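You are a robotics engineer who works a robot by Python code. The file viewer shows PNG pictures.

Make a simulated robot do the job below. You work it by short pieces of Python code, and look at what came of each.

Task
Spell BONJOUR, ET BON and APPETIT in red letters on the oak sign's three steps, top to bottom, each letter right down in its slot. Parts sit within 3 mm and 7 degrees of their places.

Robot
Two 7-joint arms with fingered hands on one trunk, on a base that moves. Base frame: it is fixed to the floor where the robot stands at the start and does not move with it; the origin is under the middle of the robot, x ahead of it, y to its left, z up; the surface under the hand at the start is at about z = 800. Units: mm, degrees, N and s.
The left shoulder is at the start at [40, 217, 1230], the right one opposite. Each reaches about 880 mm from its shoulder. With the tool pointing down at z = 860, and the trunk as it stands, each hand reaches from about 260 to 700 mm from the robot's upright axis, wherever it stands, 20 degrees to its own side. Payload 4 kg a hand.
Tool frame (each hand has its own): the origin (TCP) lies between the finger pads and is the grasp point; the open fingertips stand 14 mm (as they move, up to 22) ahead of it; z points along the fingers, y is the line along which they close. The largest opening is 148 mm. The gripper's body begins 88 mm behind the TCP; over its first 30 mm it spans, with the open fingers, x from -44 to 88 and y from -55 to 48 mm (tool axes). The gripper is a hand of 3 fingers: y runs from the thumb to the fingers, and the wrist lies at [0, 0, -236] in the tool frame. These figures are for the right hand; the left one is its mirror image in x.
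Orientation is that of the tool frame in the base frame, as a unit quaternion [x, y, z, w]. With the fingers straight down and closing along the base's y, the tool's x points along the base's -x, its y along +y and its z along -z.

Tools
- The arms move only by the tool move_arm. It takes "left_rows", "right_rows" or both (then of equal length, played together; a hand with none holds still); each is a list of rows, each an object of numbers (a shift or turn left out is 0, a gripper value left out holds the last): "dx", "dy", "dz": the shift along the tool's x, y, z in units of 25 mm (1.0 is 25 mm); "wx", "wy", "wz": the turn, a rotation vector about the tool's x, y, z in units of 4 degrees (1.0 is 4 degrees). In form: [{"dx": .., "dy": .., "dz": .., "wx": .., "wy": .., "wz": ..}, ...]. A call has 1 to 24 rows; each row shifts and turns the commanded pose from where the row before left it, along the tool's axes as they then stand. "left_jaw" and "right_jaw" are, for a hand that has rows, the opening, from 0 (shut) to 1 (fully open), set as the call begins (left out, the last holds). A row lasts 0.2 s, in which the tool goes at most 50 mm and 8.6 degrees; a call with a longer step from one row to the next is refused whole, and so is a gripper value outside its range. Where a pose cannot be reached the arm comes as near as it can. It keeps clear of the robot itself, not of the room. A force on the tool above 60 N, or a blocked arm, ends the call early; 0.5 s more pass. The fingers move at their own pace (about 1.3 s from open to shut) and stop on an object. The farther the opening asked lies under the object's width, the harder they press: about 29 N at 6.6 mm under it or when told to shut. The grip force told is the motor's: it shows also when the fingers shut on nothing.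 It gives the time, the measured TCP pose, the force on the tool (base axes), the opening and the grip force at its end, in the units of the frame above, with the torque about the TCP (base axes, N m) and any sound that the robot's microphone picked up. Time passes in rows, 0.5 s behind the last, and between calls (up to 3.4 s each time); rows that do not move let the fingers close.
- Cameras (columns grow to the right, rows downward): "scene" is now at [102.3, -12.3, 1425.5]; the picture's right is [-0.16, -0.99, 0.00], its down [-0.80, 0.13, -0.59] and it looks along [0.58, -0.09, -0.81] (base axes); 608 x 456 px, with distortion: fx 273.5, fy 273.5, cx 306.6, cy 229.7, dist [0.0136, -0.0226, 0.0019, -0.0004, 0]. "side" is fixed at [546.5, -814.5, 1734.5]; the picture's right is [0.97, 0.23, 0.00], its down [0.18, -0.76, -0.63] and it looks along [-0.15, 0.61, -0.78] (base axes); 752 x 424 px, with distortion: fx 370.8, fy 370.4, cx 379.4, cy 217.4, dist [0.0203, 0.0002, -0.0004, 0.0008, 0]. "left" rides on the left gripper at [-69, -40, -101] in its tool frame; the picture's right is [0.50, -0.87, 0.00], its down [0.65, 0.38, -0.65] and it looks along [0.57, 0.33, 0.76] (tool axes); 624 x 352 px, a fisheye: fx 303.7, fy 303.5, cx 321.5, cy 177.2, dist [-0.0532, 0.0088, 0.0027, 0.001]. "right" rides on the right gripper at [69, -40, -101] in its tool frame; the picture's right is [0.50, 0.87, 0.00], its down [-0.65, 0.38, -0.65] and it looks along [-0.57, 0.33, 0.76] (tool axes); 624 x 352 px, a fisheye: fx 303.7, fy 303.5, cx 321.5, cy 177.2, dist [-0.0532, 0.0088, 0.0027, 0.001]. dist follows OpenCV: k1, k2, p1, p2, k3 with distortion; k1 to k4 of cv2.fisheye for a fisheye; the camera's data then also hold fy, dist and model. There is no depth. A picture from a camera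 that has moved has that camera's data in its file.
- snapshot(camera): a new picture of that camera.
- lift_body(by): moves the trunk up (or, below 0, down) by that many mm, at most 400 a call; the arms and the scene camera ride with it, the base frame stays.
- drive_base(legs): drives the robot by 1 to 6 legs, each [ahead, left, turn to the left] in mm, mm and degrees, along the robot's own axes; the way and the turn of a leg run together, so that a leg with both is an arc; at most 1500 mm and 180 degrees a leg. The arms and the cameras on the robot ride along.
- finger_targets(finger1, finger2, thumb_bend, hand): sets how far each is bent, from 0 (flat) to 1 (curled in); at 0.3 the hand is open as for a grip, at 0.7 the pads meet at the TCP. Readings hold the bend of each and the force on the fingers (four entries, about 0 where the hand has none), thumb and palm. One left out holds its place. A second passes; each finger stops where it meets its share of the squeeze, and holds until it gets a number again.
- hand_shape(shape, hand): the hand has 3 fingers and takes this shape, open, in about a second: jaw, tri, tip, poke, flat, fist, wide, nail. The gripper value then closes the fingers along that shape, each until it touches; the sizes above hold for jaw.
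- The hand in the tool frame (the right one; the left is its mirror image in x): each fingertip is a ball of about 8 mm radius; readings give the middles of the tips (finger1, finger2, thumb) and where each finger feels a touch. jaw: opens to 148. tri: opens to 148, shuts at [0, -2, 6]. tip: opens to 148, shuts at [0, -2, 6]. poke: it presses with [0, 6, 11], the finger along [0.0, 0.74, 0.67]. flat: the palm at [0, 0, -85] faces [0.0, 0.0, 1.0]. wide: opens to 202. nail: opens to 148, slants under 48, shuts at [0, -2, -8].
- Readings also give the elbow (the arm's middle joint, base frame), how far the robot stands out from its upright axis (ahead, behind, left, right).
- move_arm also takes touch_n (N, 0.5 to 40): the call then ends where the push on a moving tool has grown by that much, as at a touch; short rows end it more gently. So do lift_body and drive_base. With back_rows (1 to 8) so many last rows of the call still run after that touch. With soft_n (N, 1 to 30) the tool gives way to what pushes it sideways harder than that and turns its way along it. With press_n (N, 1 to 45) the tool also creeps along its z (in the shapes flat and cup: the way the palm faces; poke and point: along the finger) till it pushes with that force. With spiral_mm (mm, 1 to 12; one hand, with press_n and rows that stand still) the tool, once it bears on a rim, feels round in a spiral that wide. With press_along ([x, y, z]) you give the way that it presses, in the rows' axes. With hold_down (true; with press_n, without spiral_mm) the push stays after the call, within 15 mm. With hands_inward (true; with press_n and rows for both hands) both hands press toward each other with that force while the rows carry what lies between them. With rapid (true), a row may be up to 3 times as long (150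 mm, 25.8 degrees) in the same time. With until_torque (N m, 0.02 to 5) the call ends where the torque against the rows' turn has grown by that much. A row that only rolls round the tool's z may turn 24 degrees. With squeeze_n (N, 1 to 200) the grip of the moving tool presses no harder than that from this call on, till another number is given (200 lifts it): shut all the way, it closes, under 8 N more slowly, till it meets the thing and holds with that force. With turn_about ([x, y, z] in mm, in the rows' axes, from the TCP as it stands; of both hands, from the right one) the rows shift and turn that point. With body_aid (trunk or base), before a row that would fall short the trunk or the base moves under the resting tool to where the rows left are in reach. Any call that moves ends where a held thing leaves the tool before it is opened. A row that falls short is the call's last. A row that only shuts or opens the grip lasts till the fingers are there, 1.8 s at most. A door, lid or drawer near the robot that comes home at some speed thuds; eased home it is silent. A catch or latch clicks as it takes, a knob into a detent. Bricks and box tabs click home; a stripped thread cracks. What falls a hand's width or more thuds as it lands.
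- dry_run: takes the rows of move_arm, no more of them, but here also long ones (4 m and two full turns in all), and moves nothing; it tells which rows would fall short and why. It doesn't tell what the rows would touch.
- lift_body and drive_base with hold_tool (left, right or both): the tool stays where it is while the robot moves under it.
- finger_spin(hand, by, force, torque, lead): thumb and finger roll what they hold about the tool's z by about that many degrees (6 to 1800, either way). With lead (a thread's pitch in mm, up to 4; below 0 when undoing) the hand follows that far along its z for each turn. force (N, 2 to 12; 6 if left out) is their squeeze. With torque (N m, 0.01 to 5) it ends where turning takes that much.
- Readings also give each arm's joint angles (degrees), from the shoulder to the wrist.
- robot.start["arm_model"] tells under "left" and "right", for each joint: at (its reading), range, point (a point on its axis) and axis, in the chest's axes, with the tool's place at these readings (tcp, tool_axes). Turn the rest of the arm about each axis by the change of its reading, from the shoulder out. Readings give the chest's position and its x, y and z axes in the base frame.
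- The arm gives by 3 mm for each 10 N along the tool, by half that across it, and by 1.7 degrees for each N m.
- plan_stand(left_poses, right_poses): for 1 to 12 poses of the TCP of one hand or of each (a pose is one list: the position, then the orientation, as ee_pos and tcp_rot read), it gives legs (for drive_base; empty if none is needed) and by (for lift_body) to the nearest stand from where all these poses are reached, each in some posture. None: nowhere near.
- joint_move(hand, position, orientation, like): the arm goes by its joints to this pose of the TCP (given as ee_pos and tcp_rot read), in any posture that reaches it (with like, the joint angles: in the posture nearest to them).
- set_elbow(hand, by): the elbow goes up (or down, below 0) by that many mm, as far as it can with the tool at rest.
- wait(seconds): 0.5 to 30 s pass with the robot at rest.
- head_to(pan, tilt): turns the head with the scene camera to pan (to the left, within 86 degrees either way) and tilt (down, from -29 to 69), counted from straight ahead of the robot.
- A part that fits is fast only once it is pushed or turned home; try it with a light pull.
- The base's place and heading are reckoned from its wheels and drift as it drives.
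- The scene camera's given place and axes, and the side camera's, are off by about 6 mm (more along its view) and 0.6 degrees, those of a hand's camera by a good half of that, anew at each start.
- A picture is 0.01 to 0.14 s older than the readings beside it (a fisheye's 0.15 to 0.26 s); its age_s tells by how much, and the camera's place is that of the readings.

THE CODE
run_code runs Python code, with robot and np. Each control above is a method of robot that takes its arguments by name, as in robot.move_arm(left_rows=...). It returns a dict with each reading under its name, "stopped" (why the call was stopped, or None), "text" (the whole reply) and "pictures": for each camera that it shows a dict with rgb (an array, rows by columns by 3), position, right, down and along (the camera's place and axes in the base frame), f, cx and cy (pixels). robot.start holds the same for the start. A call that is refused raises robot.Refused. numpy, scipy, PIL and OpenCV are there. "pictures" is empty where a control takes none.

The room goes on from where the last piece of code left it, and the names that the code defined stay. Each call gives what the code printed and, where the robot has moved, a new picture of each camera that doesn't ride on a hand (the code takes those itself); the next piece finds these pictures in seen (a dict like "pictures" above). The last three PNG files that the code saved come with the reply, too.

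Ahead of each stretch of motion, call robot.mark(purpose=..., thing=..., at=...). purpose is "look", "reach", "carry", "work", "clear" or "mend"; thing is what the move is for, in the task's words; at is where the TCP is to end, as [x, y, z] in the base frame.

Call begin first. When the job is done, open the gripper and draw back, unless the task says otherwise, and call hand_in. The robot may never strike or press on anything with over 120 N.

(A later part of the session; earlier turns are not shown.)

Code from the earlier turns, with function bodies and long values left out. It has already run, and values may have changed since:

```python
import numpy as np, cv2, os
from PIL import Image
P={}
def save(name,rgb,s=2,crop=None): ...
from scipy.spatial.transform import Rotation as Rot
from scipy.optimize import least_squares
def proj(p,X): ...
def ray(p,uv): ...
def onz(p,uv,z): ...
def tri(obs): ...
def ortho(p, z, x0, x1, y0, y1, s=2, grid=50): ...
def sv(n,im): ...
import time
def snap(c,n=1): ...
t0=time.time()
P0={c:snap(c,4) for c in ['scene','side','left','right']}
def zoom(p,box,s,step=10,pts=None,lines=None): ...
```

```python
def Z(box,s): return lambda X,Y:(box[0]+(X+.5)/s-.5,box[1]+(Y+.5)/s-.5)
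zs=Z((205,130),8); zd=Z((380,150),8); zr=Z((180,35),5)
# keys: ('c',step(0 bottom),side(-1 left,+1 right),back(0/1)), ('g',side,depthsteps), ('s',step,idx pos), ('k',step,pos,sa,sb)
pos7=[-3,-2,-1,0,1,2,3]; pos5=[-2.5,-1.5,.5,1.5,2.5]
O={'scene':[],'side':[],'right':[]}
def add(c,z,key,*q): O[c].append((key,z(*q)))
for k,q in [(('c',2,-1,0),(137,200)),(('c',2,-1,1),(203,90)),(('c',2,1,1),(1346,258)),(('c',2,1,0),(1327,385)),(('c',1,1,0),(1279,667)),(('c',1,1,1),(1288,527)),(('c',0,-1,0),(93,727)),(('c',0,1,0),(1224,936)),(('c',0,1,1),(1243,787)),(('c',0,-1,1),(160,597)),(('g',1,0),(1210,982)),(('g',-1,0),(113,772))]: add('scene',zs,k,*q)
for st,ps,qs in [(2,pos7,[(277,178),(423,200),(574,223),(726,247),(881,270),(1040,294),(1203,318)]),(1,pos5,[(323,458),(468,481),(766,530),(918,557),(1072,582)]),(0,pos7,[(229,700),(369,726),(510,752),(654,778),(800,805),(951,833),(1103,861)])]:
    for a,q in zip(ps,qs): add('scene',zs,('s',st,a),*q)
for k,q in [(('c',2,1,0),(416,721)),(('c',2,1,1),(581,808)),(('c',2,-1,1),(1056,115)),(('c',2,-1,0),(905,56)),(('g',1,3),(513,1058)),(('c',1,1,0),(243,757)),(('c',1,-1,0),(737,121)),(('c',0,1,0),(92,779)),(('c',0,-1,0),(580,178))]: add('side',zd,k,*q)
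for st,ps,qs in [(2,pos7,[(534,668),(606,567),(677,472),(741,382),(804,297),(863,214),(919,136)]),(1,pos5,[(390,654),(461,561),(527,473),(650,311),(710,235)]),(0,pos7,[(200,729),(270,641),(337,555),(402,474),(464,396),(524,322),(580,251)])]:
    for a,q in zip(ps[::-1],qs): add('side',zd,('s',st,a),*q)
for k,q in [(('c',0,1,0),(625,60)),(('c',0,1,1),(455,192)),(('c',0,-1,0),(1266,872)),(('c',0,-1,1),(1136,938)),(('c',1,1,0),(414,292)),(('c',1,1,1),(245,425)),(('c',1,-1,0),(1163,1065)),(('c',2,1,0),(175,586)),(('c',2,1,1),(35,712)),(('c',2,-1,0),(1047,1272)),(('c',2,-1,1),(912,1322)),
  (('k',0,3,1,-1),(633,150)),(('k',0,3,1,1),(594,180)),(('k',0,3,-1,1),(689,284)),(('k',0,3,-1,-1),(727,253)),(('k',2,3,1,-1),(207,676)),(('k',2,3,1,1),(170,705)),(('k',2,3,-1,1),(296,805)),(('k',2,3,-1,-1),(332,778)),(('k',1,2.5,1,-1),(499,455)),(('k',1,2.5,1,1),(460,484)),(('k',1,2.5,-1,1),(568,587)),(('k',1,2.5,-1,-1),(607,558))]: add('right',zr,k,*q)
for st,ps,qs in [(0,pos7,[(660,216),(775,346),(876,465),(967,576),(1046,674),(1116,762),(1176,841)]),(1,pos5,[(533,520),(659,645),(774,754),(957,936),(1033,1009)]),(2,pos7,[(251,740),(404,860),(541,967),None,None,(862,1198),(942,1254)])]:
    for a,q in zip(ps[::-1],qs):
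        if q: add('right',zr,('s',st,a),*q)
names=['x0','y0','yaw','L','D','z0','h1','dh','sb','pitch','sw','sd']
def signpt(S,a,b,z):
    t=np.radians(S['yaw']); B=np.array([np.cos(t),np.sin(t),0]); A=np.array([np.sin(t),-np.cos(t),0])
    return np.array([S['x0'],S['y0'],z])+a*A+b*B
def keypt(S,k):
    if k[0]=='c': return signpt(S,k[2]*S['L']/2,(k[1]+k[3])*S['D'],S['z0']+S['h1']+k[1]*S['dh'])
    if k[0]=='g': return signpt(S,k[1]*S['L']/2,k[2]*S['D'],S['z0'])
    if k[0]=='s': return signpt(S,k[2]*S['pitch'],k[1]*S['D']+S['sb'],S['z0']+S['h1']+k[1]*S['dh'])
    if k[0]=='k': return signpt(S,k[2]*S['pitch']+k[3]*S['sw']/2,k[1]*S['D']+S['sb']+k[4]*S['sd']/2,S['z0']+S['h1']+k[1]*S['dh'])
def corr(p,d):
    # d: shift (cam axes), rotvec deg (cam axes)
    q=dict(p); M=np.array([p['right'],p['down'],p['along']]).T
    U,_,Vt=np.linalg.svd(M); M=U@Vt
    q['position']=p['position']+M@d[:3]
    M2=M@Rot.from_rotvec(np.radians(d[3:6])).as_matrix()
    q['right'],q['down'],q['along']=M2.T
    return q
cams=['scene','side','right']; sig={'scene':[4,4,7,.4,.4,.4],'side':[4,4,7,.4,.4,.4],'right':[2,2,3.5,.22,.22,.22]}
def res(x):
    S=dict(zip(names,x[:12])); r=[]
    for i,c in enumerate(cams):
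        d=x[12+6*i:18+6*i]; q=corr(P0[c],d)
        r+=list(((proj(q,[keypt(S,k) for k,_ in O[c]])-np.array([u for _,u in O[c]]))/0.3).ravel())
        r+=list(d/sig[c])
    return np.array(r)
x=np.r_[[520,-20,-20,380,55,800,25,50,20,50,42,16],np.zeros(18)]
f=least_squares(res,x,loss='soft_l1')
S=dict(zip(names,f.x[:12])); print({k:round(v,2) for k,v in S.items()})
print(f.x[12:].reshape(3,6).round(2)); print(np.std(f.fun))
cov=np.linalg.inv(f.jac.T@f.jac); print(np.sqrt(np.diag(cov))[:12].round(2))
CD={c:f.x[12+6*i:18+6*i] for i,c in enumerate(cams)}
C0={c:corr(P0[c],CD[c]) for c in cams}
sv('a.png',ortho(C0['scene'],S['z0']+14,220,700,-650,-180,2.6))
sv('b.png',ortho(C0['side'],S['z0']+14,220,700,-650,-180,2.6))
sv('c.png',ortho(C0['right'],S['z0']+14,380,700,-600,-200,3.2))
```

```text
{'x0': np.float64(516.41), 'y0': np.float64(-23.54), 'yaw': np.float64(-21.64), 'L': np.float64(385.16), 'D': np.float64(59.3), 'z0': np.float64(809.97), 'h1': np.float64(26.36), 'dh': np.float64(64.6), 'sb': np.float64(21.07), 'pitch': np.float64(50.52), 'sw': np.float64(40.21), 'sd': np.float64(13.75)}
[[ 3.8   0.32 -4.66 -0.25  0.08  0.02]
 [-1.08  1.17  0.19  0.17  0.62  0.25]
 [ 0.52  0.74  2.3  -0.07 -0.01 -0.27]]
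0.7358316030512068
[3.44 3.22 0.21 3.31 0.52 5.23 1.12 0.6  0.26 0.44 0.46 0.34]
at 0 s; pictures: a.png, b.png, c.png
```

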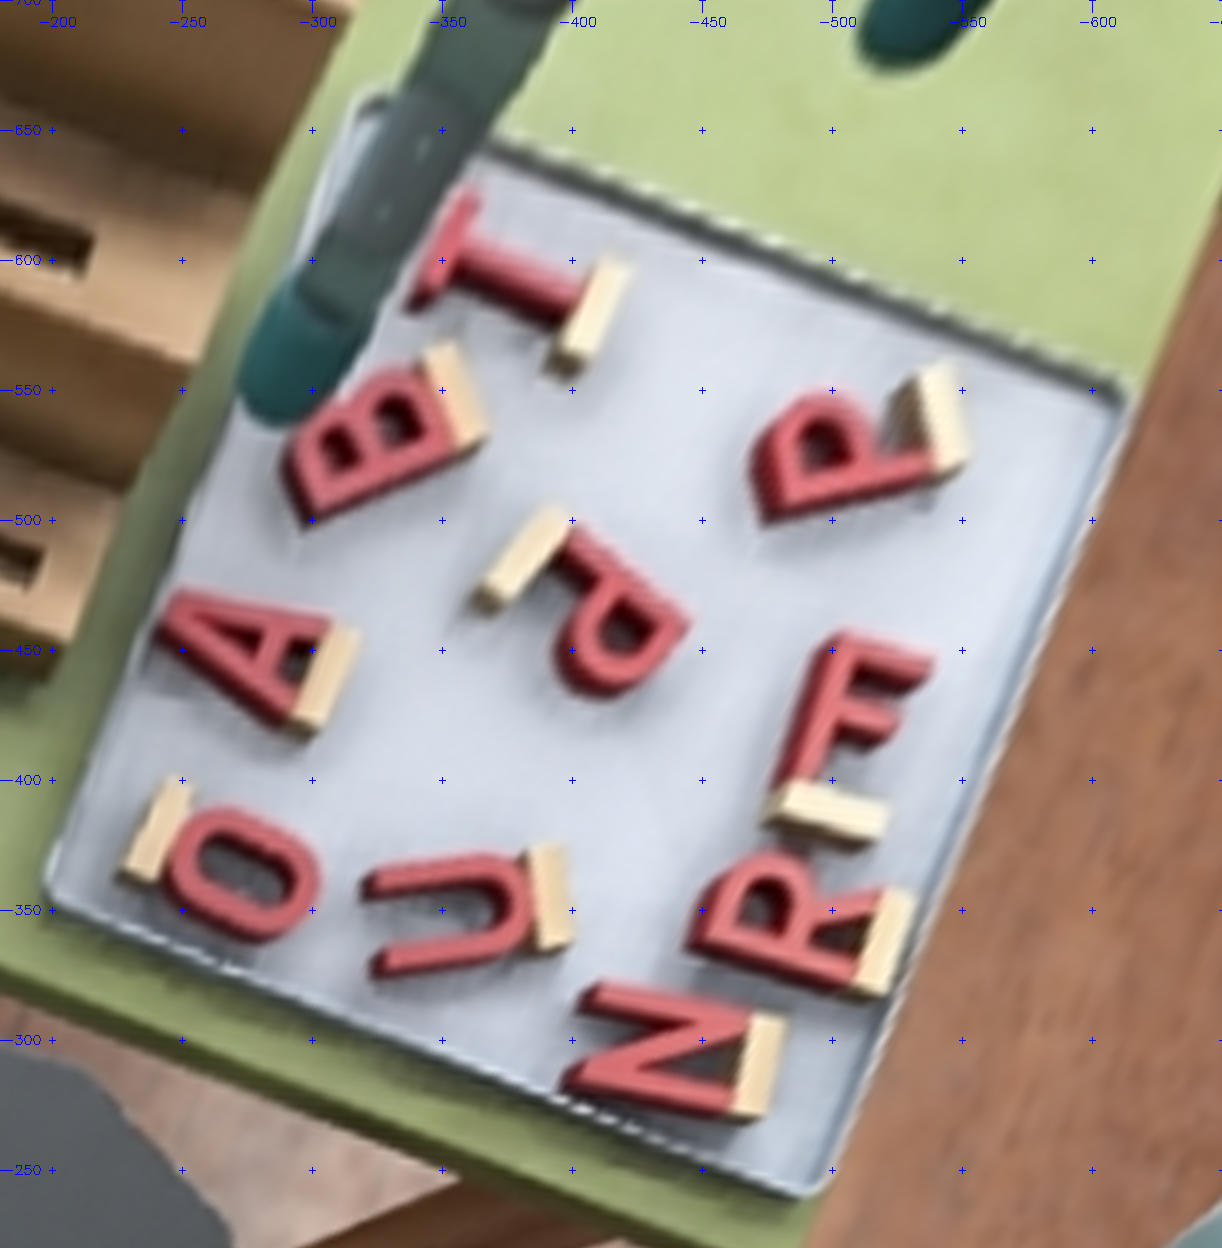

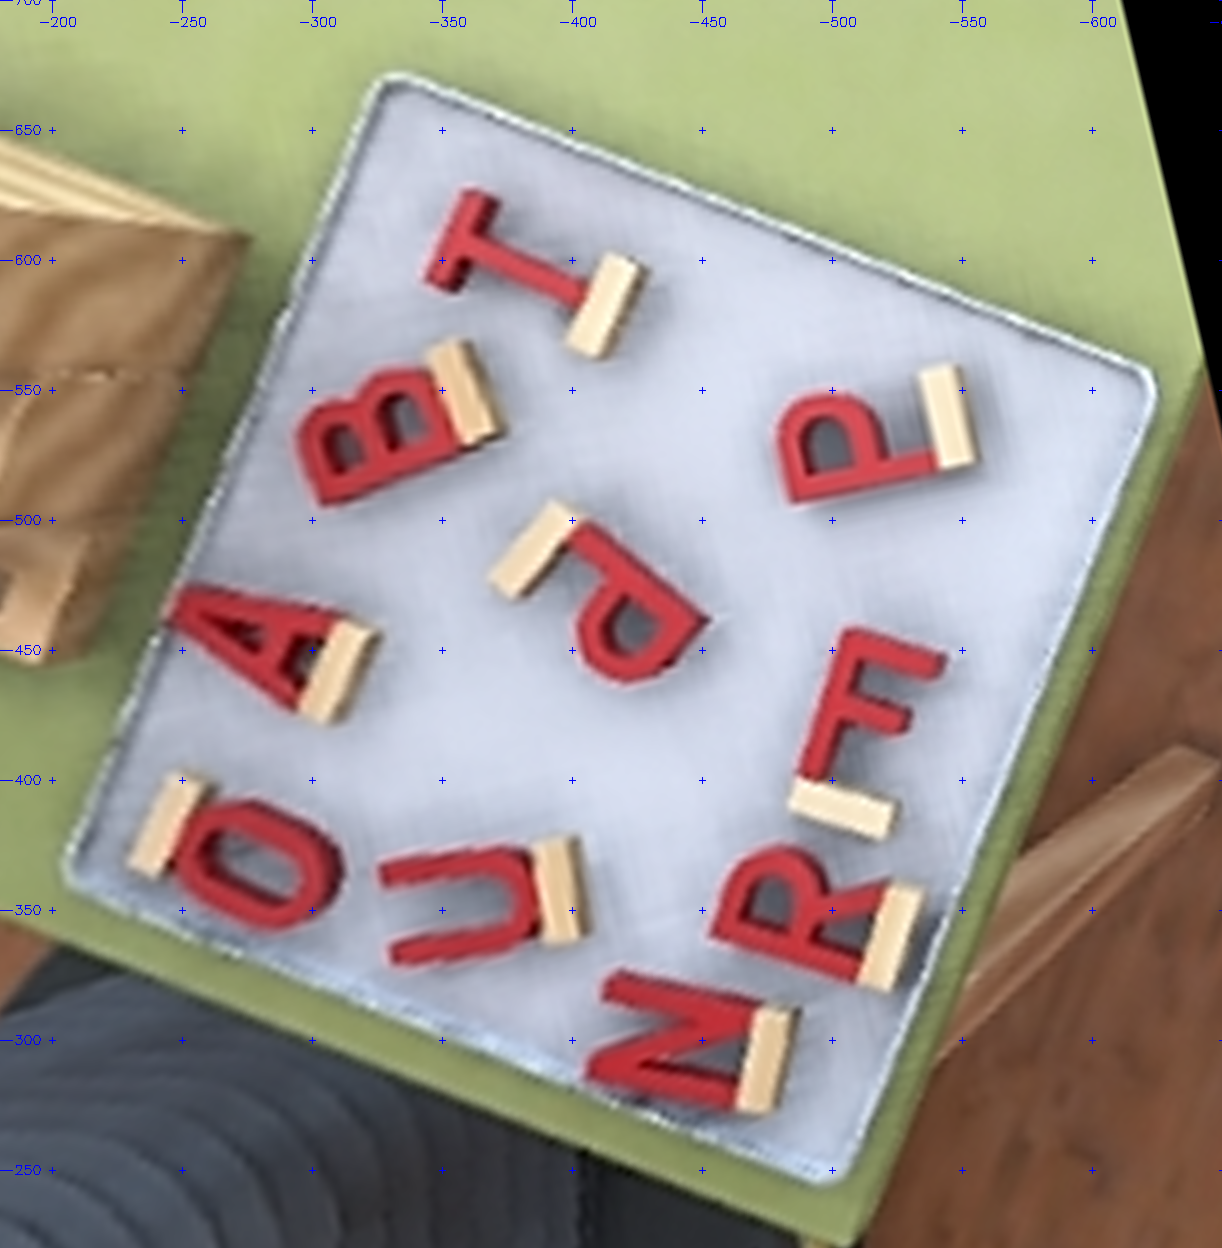

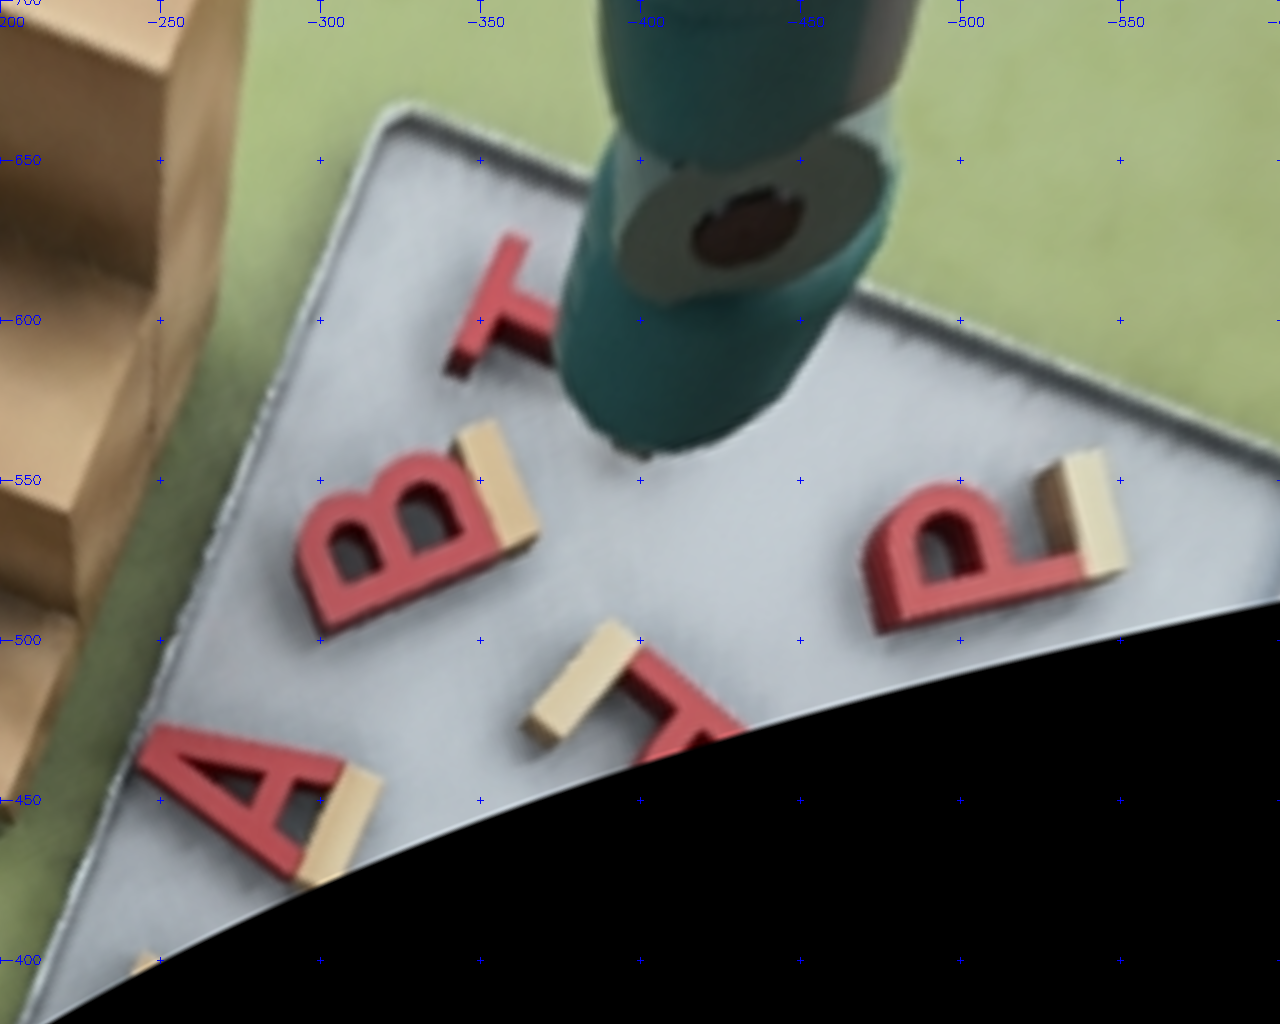

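```python
st=robot.start
def pose(r,h): return np.array(r[h+'_ee_pos'],float),Rot.from_quat(r[h+'_tcp_rot']).as_matrix()
def sphere_outline(p,c,r,n=40):
    d=c-p['position']; D=np.linalg.norm(d); d/=D
    a=np.cross(d,[0.3,0.5,0.8]); a/=np.linalg.norm(a); b=np.cross(d,a)
    t=np.linspace(0,2*np.pi,n)
    return proj(p,c+r/np.sqrt(1-(r/D)**2)*(np.cos(t)[:,None]*a+np.sin(t)[:,None]*b))
pr,Rr=pose(st,'right')
Ls=[sphere_outline(P0['right'],pr+Rr@np.array(t),8) for t in st['right_fingertips']]
sv('a.png',zoom(P0['right'],(60,30,580,352),3,20,lines=Ls))
sv('b.png',ortho(C0['side'],S['z0']+14,500,960,60,540,2.6))
sv('c.png',ortho(C0['scene'],S['z0']+14,500,960,60,540,2.6))
```

```text
at 0 s; pictures: a.png, b.png, c.png
```

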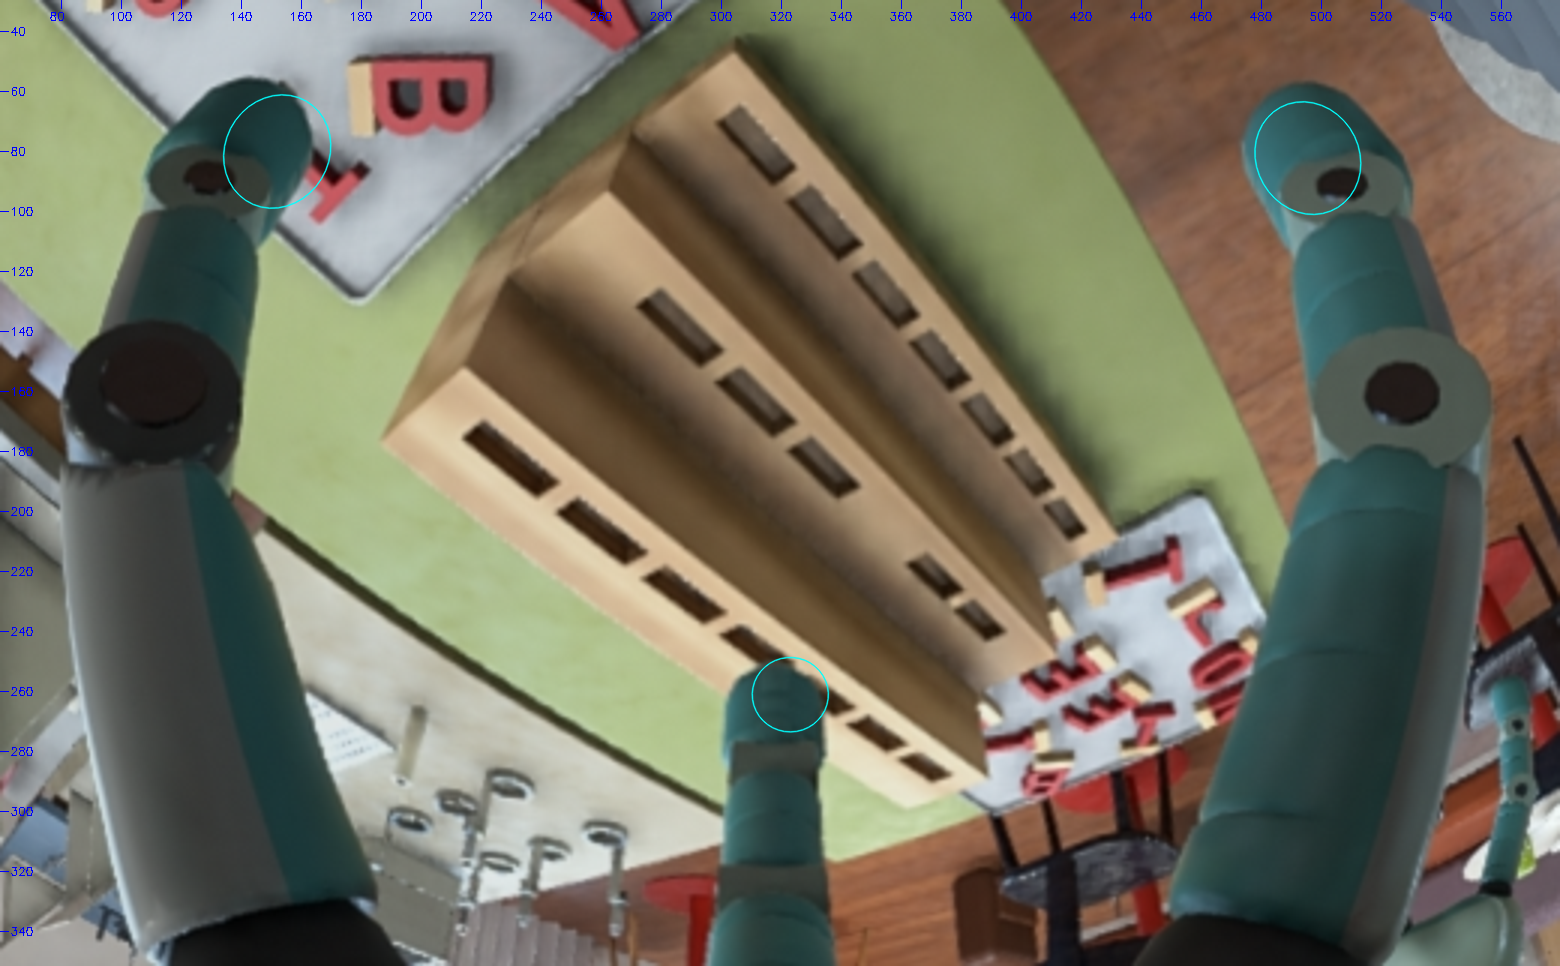

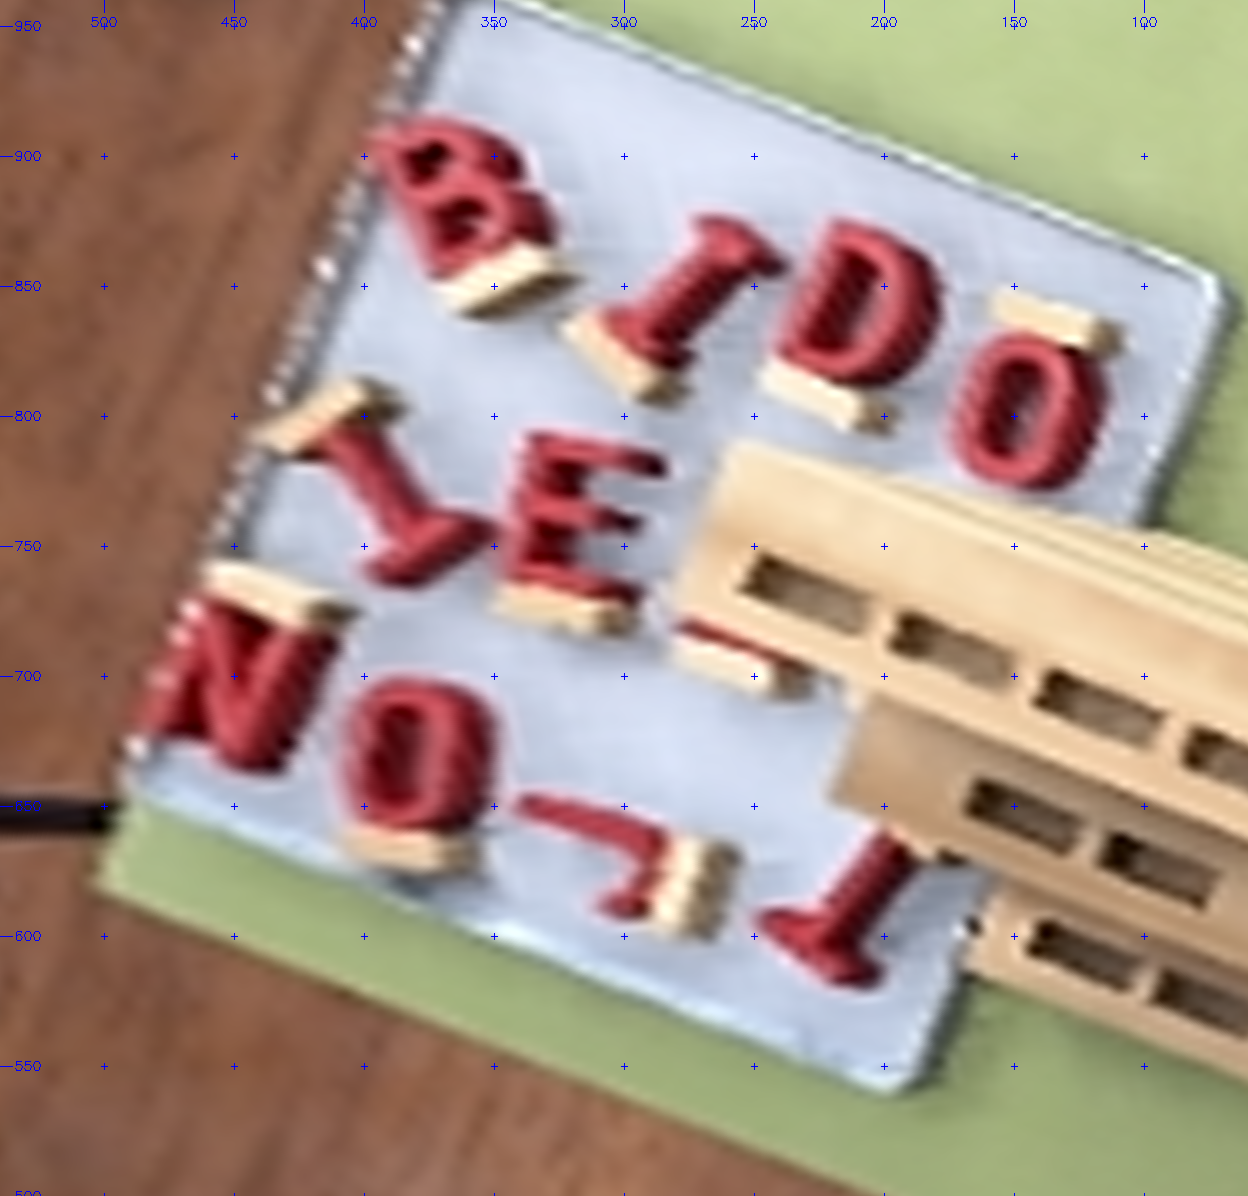

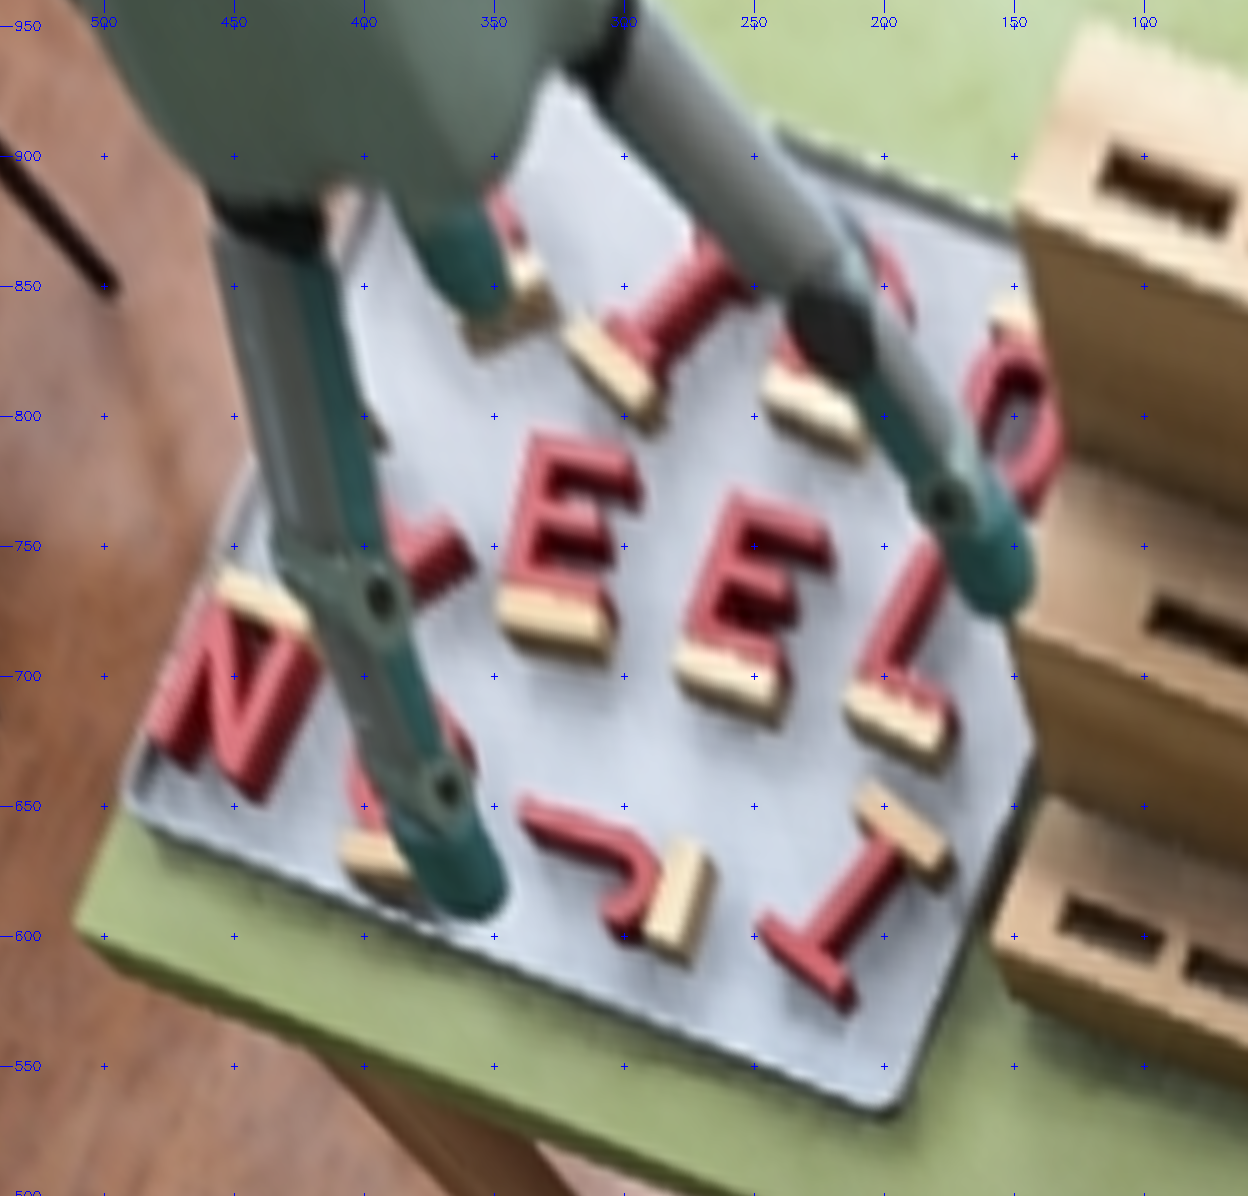

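```python
sv('a.png',zoom(P0['side'],(170,0,480,340),4,20))
def toS(S,X):
    t=np.radians(S['yaw']); B=np.array([np.cos(t),np.sin(t),0]); A=np.array([np.sin(t),-np.cos(t),0])
    X=np.atleast_2d(X); d=X-np.array([S['x0'],S['y0'],0]); return np.c_[d@A,d@B,X[:,2]]
def orthoS(p,S,z,a0,a1,b0,b1,s=2,grid=50):
    As=a0+(np.arange(int((a1-a0)*s))+.5)/s; Bs=b1-(np.arange(int((b1-b0)*s))+.5)/s
    Bg,Ag=np.meshgrid(Bs,As,indexing='ij')
    t=np.radians(S['yaw']); B=np.array([np.cos(t),np.sin(t),0]); A=np.array([np.sin(t),-np.cos(t),0])
    X=np.array([S['x0'],S['y0'],z])+Ag[...,None]*A+Bg[...,None]*B
    uv=proj(p,X).astype(np.float32)
    im=cv2.remap(p['rgb'],uv[...,0],uv[...,1],cv2.INTER_CUBIC)
    if grid:
        for b in range(int(np.ceil(b0/grid)*grid),int(b1)+1,grid):
            r=int((b1-b)*s); cv2.putText(im,str(b),(2,r+4),0,0.45,(0,0,255),1)
            for a in range(int(np.ceil(a0/grid)*grid),int(a1)+1,grid):
                cv2.drawMarker(im,(int((a-a0)*s),r),(0,0,255),0,6,1)
        for a in range(int(np.ceil(a0/grid)*grid),int(a1)+1,grid):
            cv2.putText(im,str(a),(int((a-a0)*s)-14,14),0,0.45,(0,0,255),1)
    return im
sv('b.png',np.vstack([orthoS(C0['scene'],S,S['z0']+12,-600,600,-150,300,1.3),orthoS(C0['side'],S,S['z0']+12,-600,600,-150,300,1.3)]))
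sv('c.png',zoom(P0['scene'],(0,260,608,456),2.5,20))
```

```text
at 0 s; pictures: a.png, b.png, c.png
```

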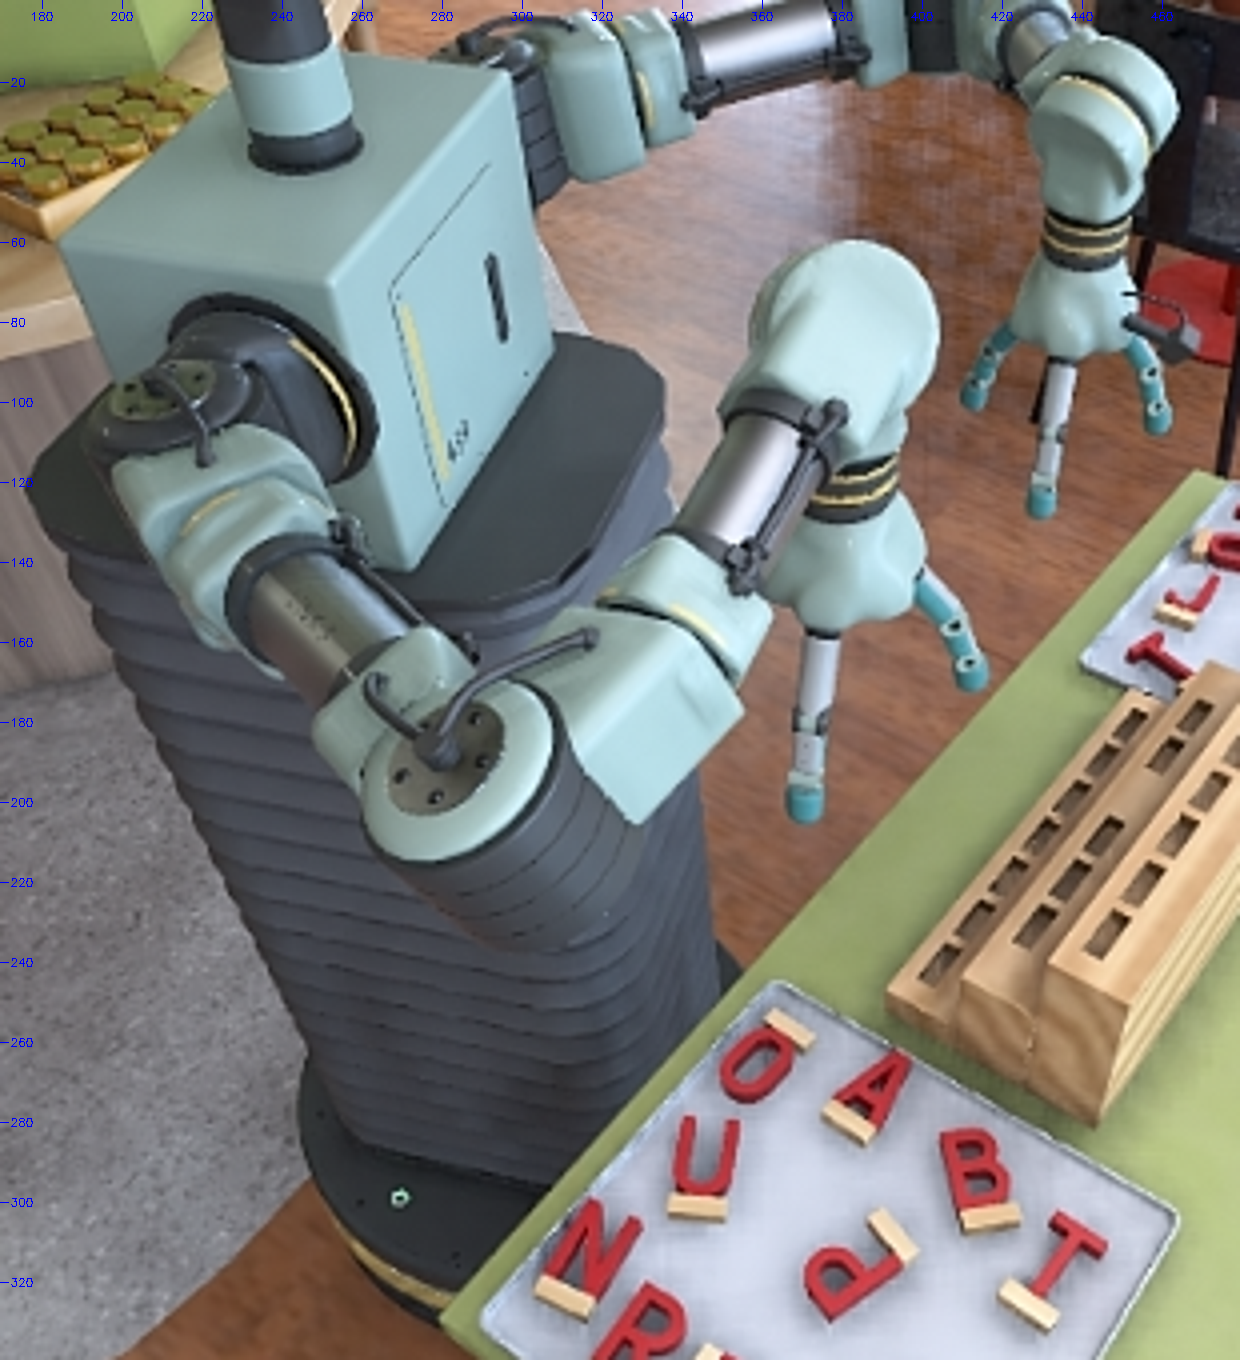

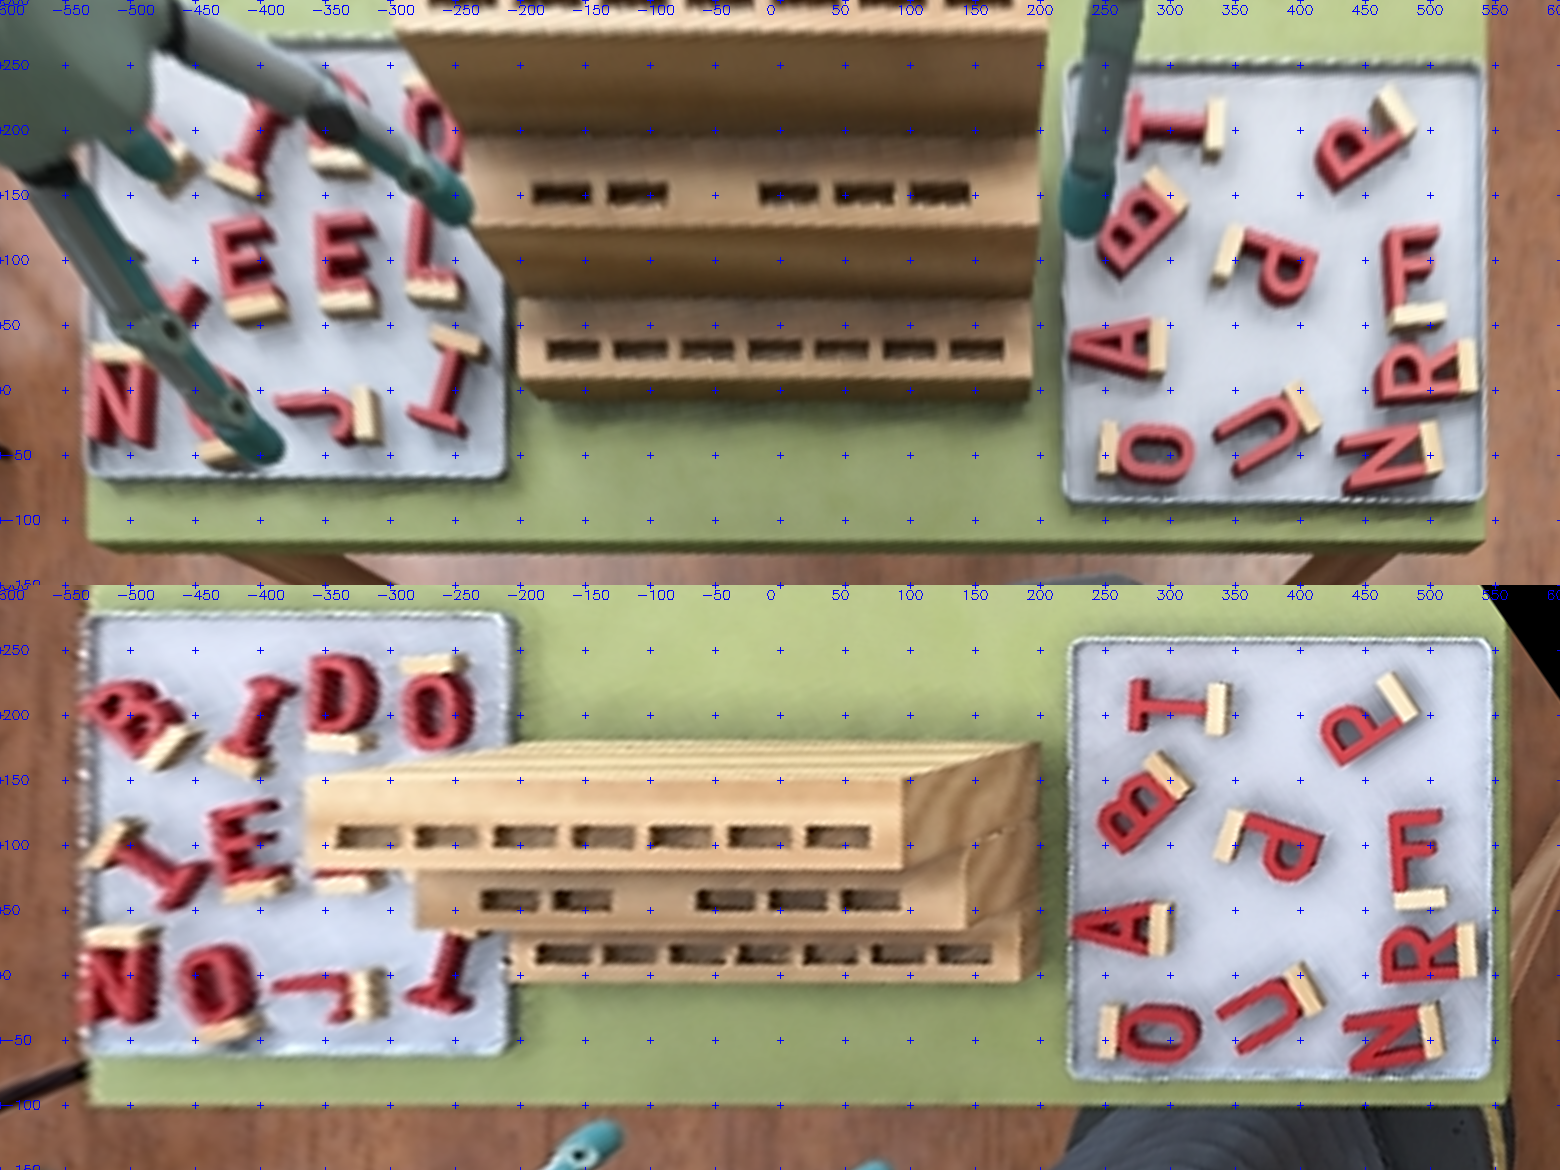

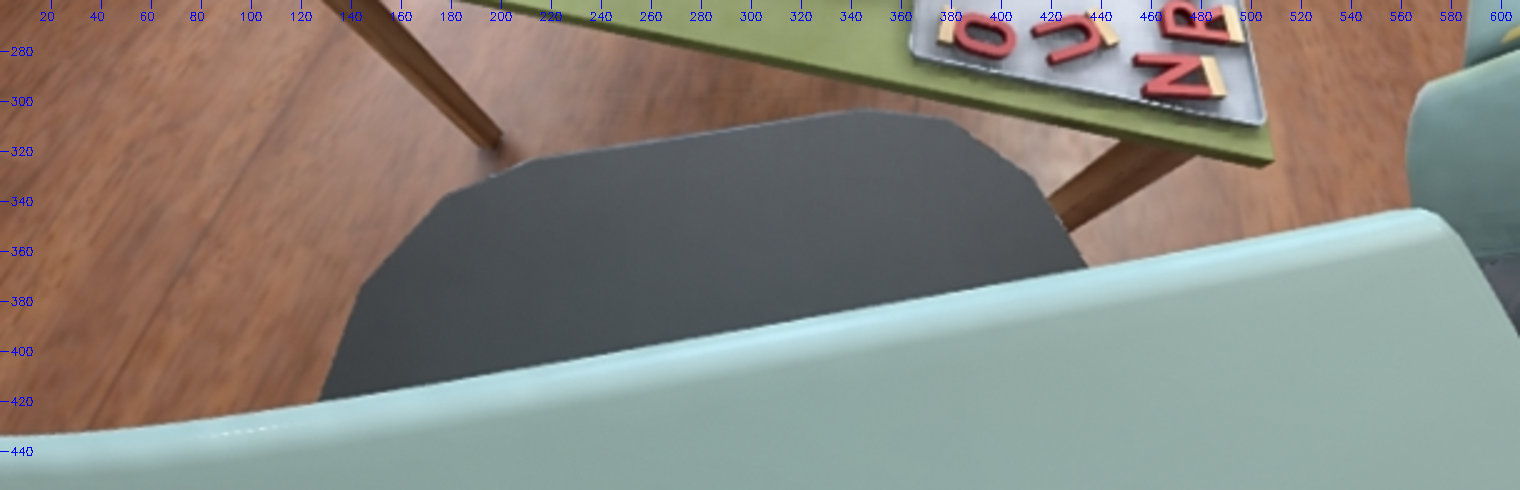

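```python
for a,b in [((211,323),(335,104)),((343,303),(318,137)),((380,307.5),(308,146))]:
    X,e=tri([(C0['scene'],a),(C0['side'],b)]); print(X.round(),np.round(e,1))
print(onz(C0['scene'],[(211,323),(343,303),(380,307.5),(412,329),(178,337),(144,374)],X[2]).round())
AM=st['arm_model']
def fk(h,q):
    m=AM[h]; R=np.eye(3); t=np.zeros(3); pts=[];axs=[]
    for i in range(7):
        ax=np.array(m['axis'][i]); ax=ax/np.linalg.norm(ax); pt=np.array(m['point'][i])
        pts.append(R@pt+t); axs.append(R@ax)
        Ri=Rot.from_rotvec(ax*np.radians(q[i]-m['at'][i])).as_matrix()
        t=R@(pt-Ri@pt)+t; R=R@Ri
    return R@np.array(m['tcp'])+t, R@np.array(m['tool_axes']).T, np.array(pts), np.array(axs)
cp=np.array(st['chest position']); ca=np.array(st['chest axes']).T
for h in ['left','right']:
    p_,R_,pts,_=fk(h,st[h+'_joint angles']); print(cp+ca@p_,(ca@R_).round(3), cp+ca@pts[3])
def rows_to(p0,R0,p1,R1,n):
    rows=[];p=p0.copy();R=R0.copy(); rv=Rot.from_matrix(R0.T@R1).as_rotvec()
    for i in range(1,n+1):
        pn=p0+(p1-p0)*i/n; Rn=R0@Rot.from_rotvec(rv*i/n).as_matrix()
        d=R.T@(pn-p)/25; w=np.degrees(Rot.from_matrix(R.T@Rn).as_rotvec())/4
        rows.append(dict(dx=d[0],dy=d[1],dz=d[2],wx=w[0],wy=w[1],wz=w[2])); p,R=pn,Rn
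    return [{k:float(v) for k,v in r.items()} for r in rows]
Rh=np.array([[0,0,1],[0,1,0],[-1,0,0.]]) # columns x,y,z  (z ahead)
Rh=Rot.from_euler('y',-90,degrees=True).as_matrix()@Rr
print(Rh.round(2))
for tgt in [(560,-50,1000),(500,-50,1000),(600,100,950),(560,100,1100),(480,-50,1150),(520,120,1120)]:
    r=robot.dry_run(right_rows=rows_to(pr,Rr,np.array(tgt,float),Rh,8)); print(tgt,r['text'])
print(r.keys())
```

```text
[ 213.   79. 1100.] [2.3 2.3]
[ 213.  -80. 1101.] [0.3 0.3]
[ 201. -123. 1103.] [0. 0.]
[[ 214.   79. 1103.]
 [ 213.  -80. 1103.]
 [ 201. -123. 1103.]
 [ 170. -152. 1103.]
 [ 204.  116. 1103.]
 [ 171.  147. 1103.]]
[ 484.30732913  179.10688632 1063.81526554] [[-1.     0.001  0.003]
 [ 0.001  1.    -0.   ]
 [-0.003 -0.    -1.   ]] [ 341.86833465  418.35120716 1271.03079542]
[ 400.52011185 -199.00827099 1121.28672129] [[-1.    -0.     0.004]
 [-0.     1.     0.001]
 [-0.004  0.001 -1.   ]] [ 316.5235137  -452.50938    1273.62833945]
[[-0.  0.  1.]
 [ 0.  1.  0.]
 [-1.  0. -0.]]
(560, -50, 1000) right hand would fall short: row 5, 6, 7, 8 (row 5: joint 5, 7 at its end (1 is at the shoulder); short by 31.0 mm and 12.0 degrees; another posture of the arm reaches the last pose; with body_aid the robot looks for a place from which the rows are in reach)
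right fingertips at the last pose, as now bent (base frame): [[566.0, -9.0, 930.0], [566.0, -9.0, 1072.0], [566.0, -132.0, 1001.0]]
(500, -50, 1000) right hand would fall short: row 4, 5, 6, 7, 8 (row 4: joint 4, 5 at its end (1 is at the shoulder); short by 8.0 mm and 4.0 degrees; another posture of the arm reaches the last pose; with body_aid the robot looks for a place from which the rows are in reach)
right fingertips at the last pose, as now bent (base frame): [[506.0, -9.0, 930.0], [506.0, -9.0, 1072.0], [506.0, -132.0, 1001.0]]
(600, 100, 950) right hand would fall short: row 4, 5, 6, 7, 8 (row 4: joint 5, 7 at its end (1 is at the shoulder); short by 5.0 mm and 1.0 degrees; another posture of the arm reaches the last pose; with body_aid the robot looks for a place from which the rows are in reach)
right fingertips at the last pose, as now bent (base frame): [[606.0, 141.0, 880.0], [606.0, 141.0, 1022.0], [606.0, 18.0, 951.0]]
(560, 100, 1100) right hand would fall short: row 5, 6, 7, 8 (row 5: joint 5, 7 at its end (1 is at the shoulder); short by 19.0 mm and 5.0 degrees; another posture of the arm reaches the last pose; with body_aid the robot looks for a place from which the rows are in reach)
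right fingertips at the last pose, as now bent (base frame): [[565.0, 141.0, 1030.0], [565.0, 141.0, 1172.0], [565.0, 18.0, 1101.0]]
(480, -50, 1150) right hand would fall short: row 4, 5, 6, 7, 8 (row 4: joint 4, 5 at its end (1 is at the shoulder); short by 4.0 mm and 3.0 degrees; another posture of the arm reaches the last pose; with body_aid the robot looks for a place from which the rows are in reach)
right fingertips at the last pose, as now bent (base frame): [[485.0, -9.0, 1079.0], [485.0, -9.0, 1221.0], [485.0, -132.0, 1150.0]]
(520, 120, 1120) right hand would fall short: row 5, 6, 7, 8 (row 5: joint 5, 7 at its end (1 is at the shoulder); short by 18.0 mm and 5.0 degrees; another posture of the arm reaches the last pose; with body_aid the robot looks for a place from which the rows are in reach)
right fingertips at the last pose, as now bent (base frame): [[525.0, 161.0, 1049.0], [525.0, 161.0, 1191.0], [525.0, 38.0, 1120.0]]
dict_keys(['stopped', 'text', 'right hand would fall short', 'right fingertips at the last pose, as now bent (base frame)', 'pictures'])
at 0 s; pictures: scene, side
```

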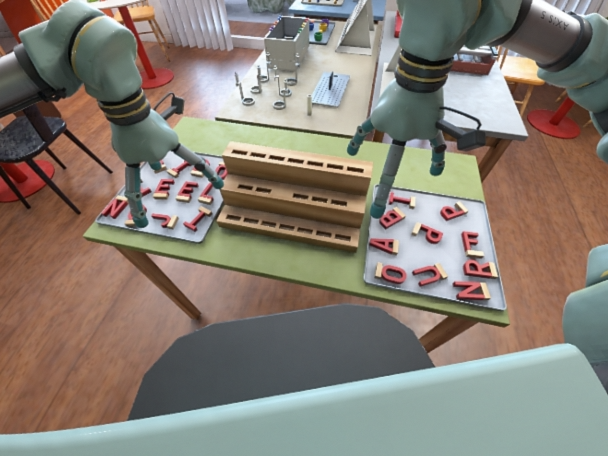

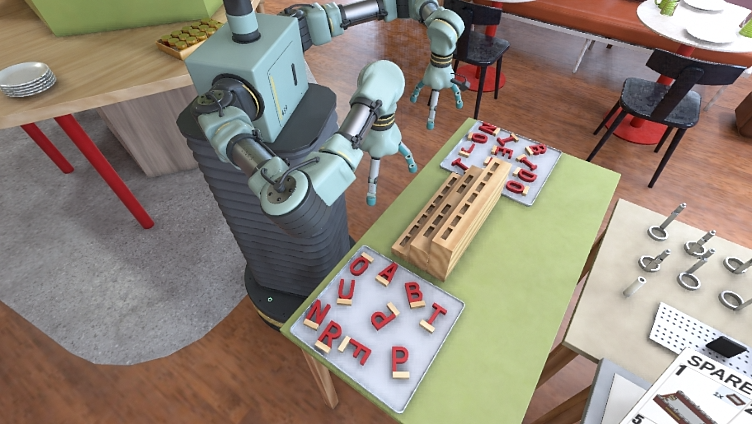

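```python
qh=Rot.from_matrix(Rh).as_quat()
t0=time.time()
r=robot.plan_stand(right_poses=[[600,-50,1000]+list(map(float,qh))]); print(r['text'],r.keys(),time.time()-t0)
for z in [870,1000,1130,1200]:
  for y in [-150,0,150]:
    out=[]
    for x in [440,480,520,560]:
        r=robot.plan_stand(right_poses=[[x,y,z]+list(map(float,qh))])
        out.append((x,r.get('legs'),r.get('by')))
    print(z,y,out)
print(time.time()-t0)
```

```text
legs: []
by: 0.0 dict_keys(['stopped', 'text', 'legs', 'by', 'pictures']) 0.3330261707305908
870 -150 [(440, [], -100.0), (480, [], 0.0), (520, [], 0.0), (560, [], 0.0)]
870 0 [(440, [], -100.0), (480, [], 0.0), (520, [], 0.0), (560, [], 0.0)]
870 150 [(440, [], -100.0), (480, [], -100.0), (520, [], -100.0), (560, [], -200.0)]
1000 -150 [(440, [], 0.0), (480, [], 0.0), (520, [], 0.0), (560, [], 0.0)]
1000 0 [(440, [], 0.0), (480, [], 0.0), (520, [], 0.0), (560, [], 0.0)]
1000 150 [(440, [], 0.0), (480, [], 0.0), (520, [], 0.0), (560, [], 0.0)]
1130 -150 [(440, [[-75.0, -75.0, 0.0]], 0.0), (480, [], 100.0), (520, [], 0.0), (560, [], 0.0)]
1130 0 [(440, [], 0.0), (480, [], 0.0), (520, [], 0.0), (560, [], 0.0)]
1130 150 [(440, [], 0.0), (480, [], 0.0), (520, [], 0.0), (560, [], 0.0)]
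1200 -150 [(440, [[-75.0, -75.0, 0.0]], 0.0), (480, [[-75.0, 0.0, 0.0]], 0.0), (520, [], 100.0), (560, [], 0.0)]
1200 0 [(440, [], 0.0), (480, [], 0.0), (520, [], 0.0), (560, [], 0.0)]
1200 150 [(440, [], 100.0), (480, [], 100.0), (520, [], 100.0), (560, [], 100.0)]
16.906219244003296
at 0 s; pictures: scene, side
```

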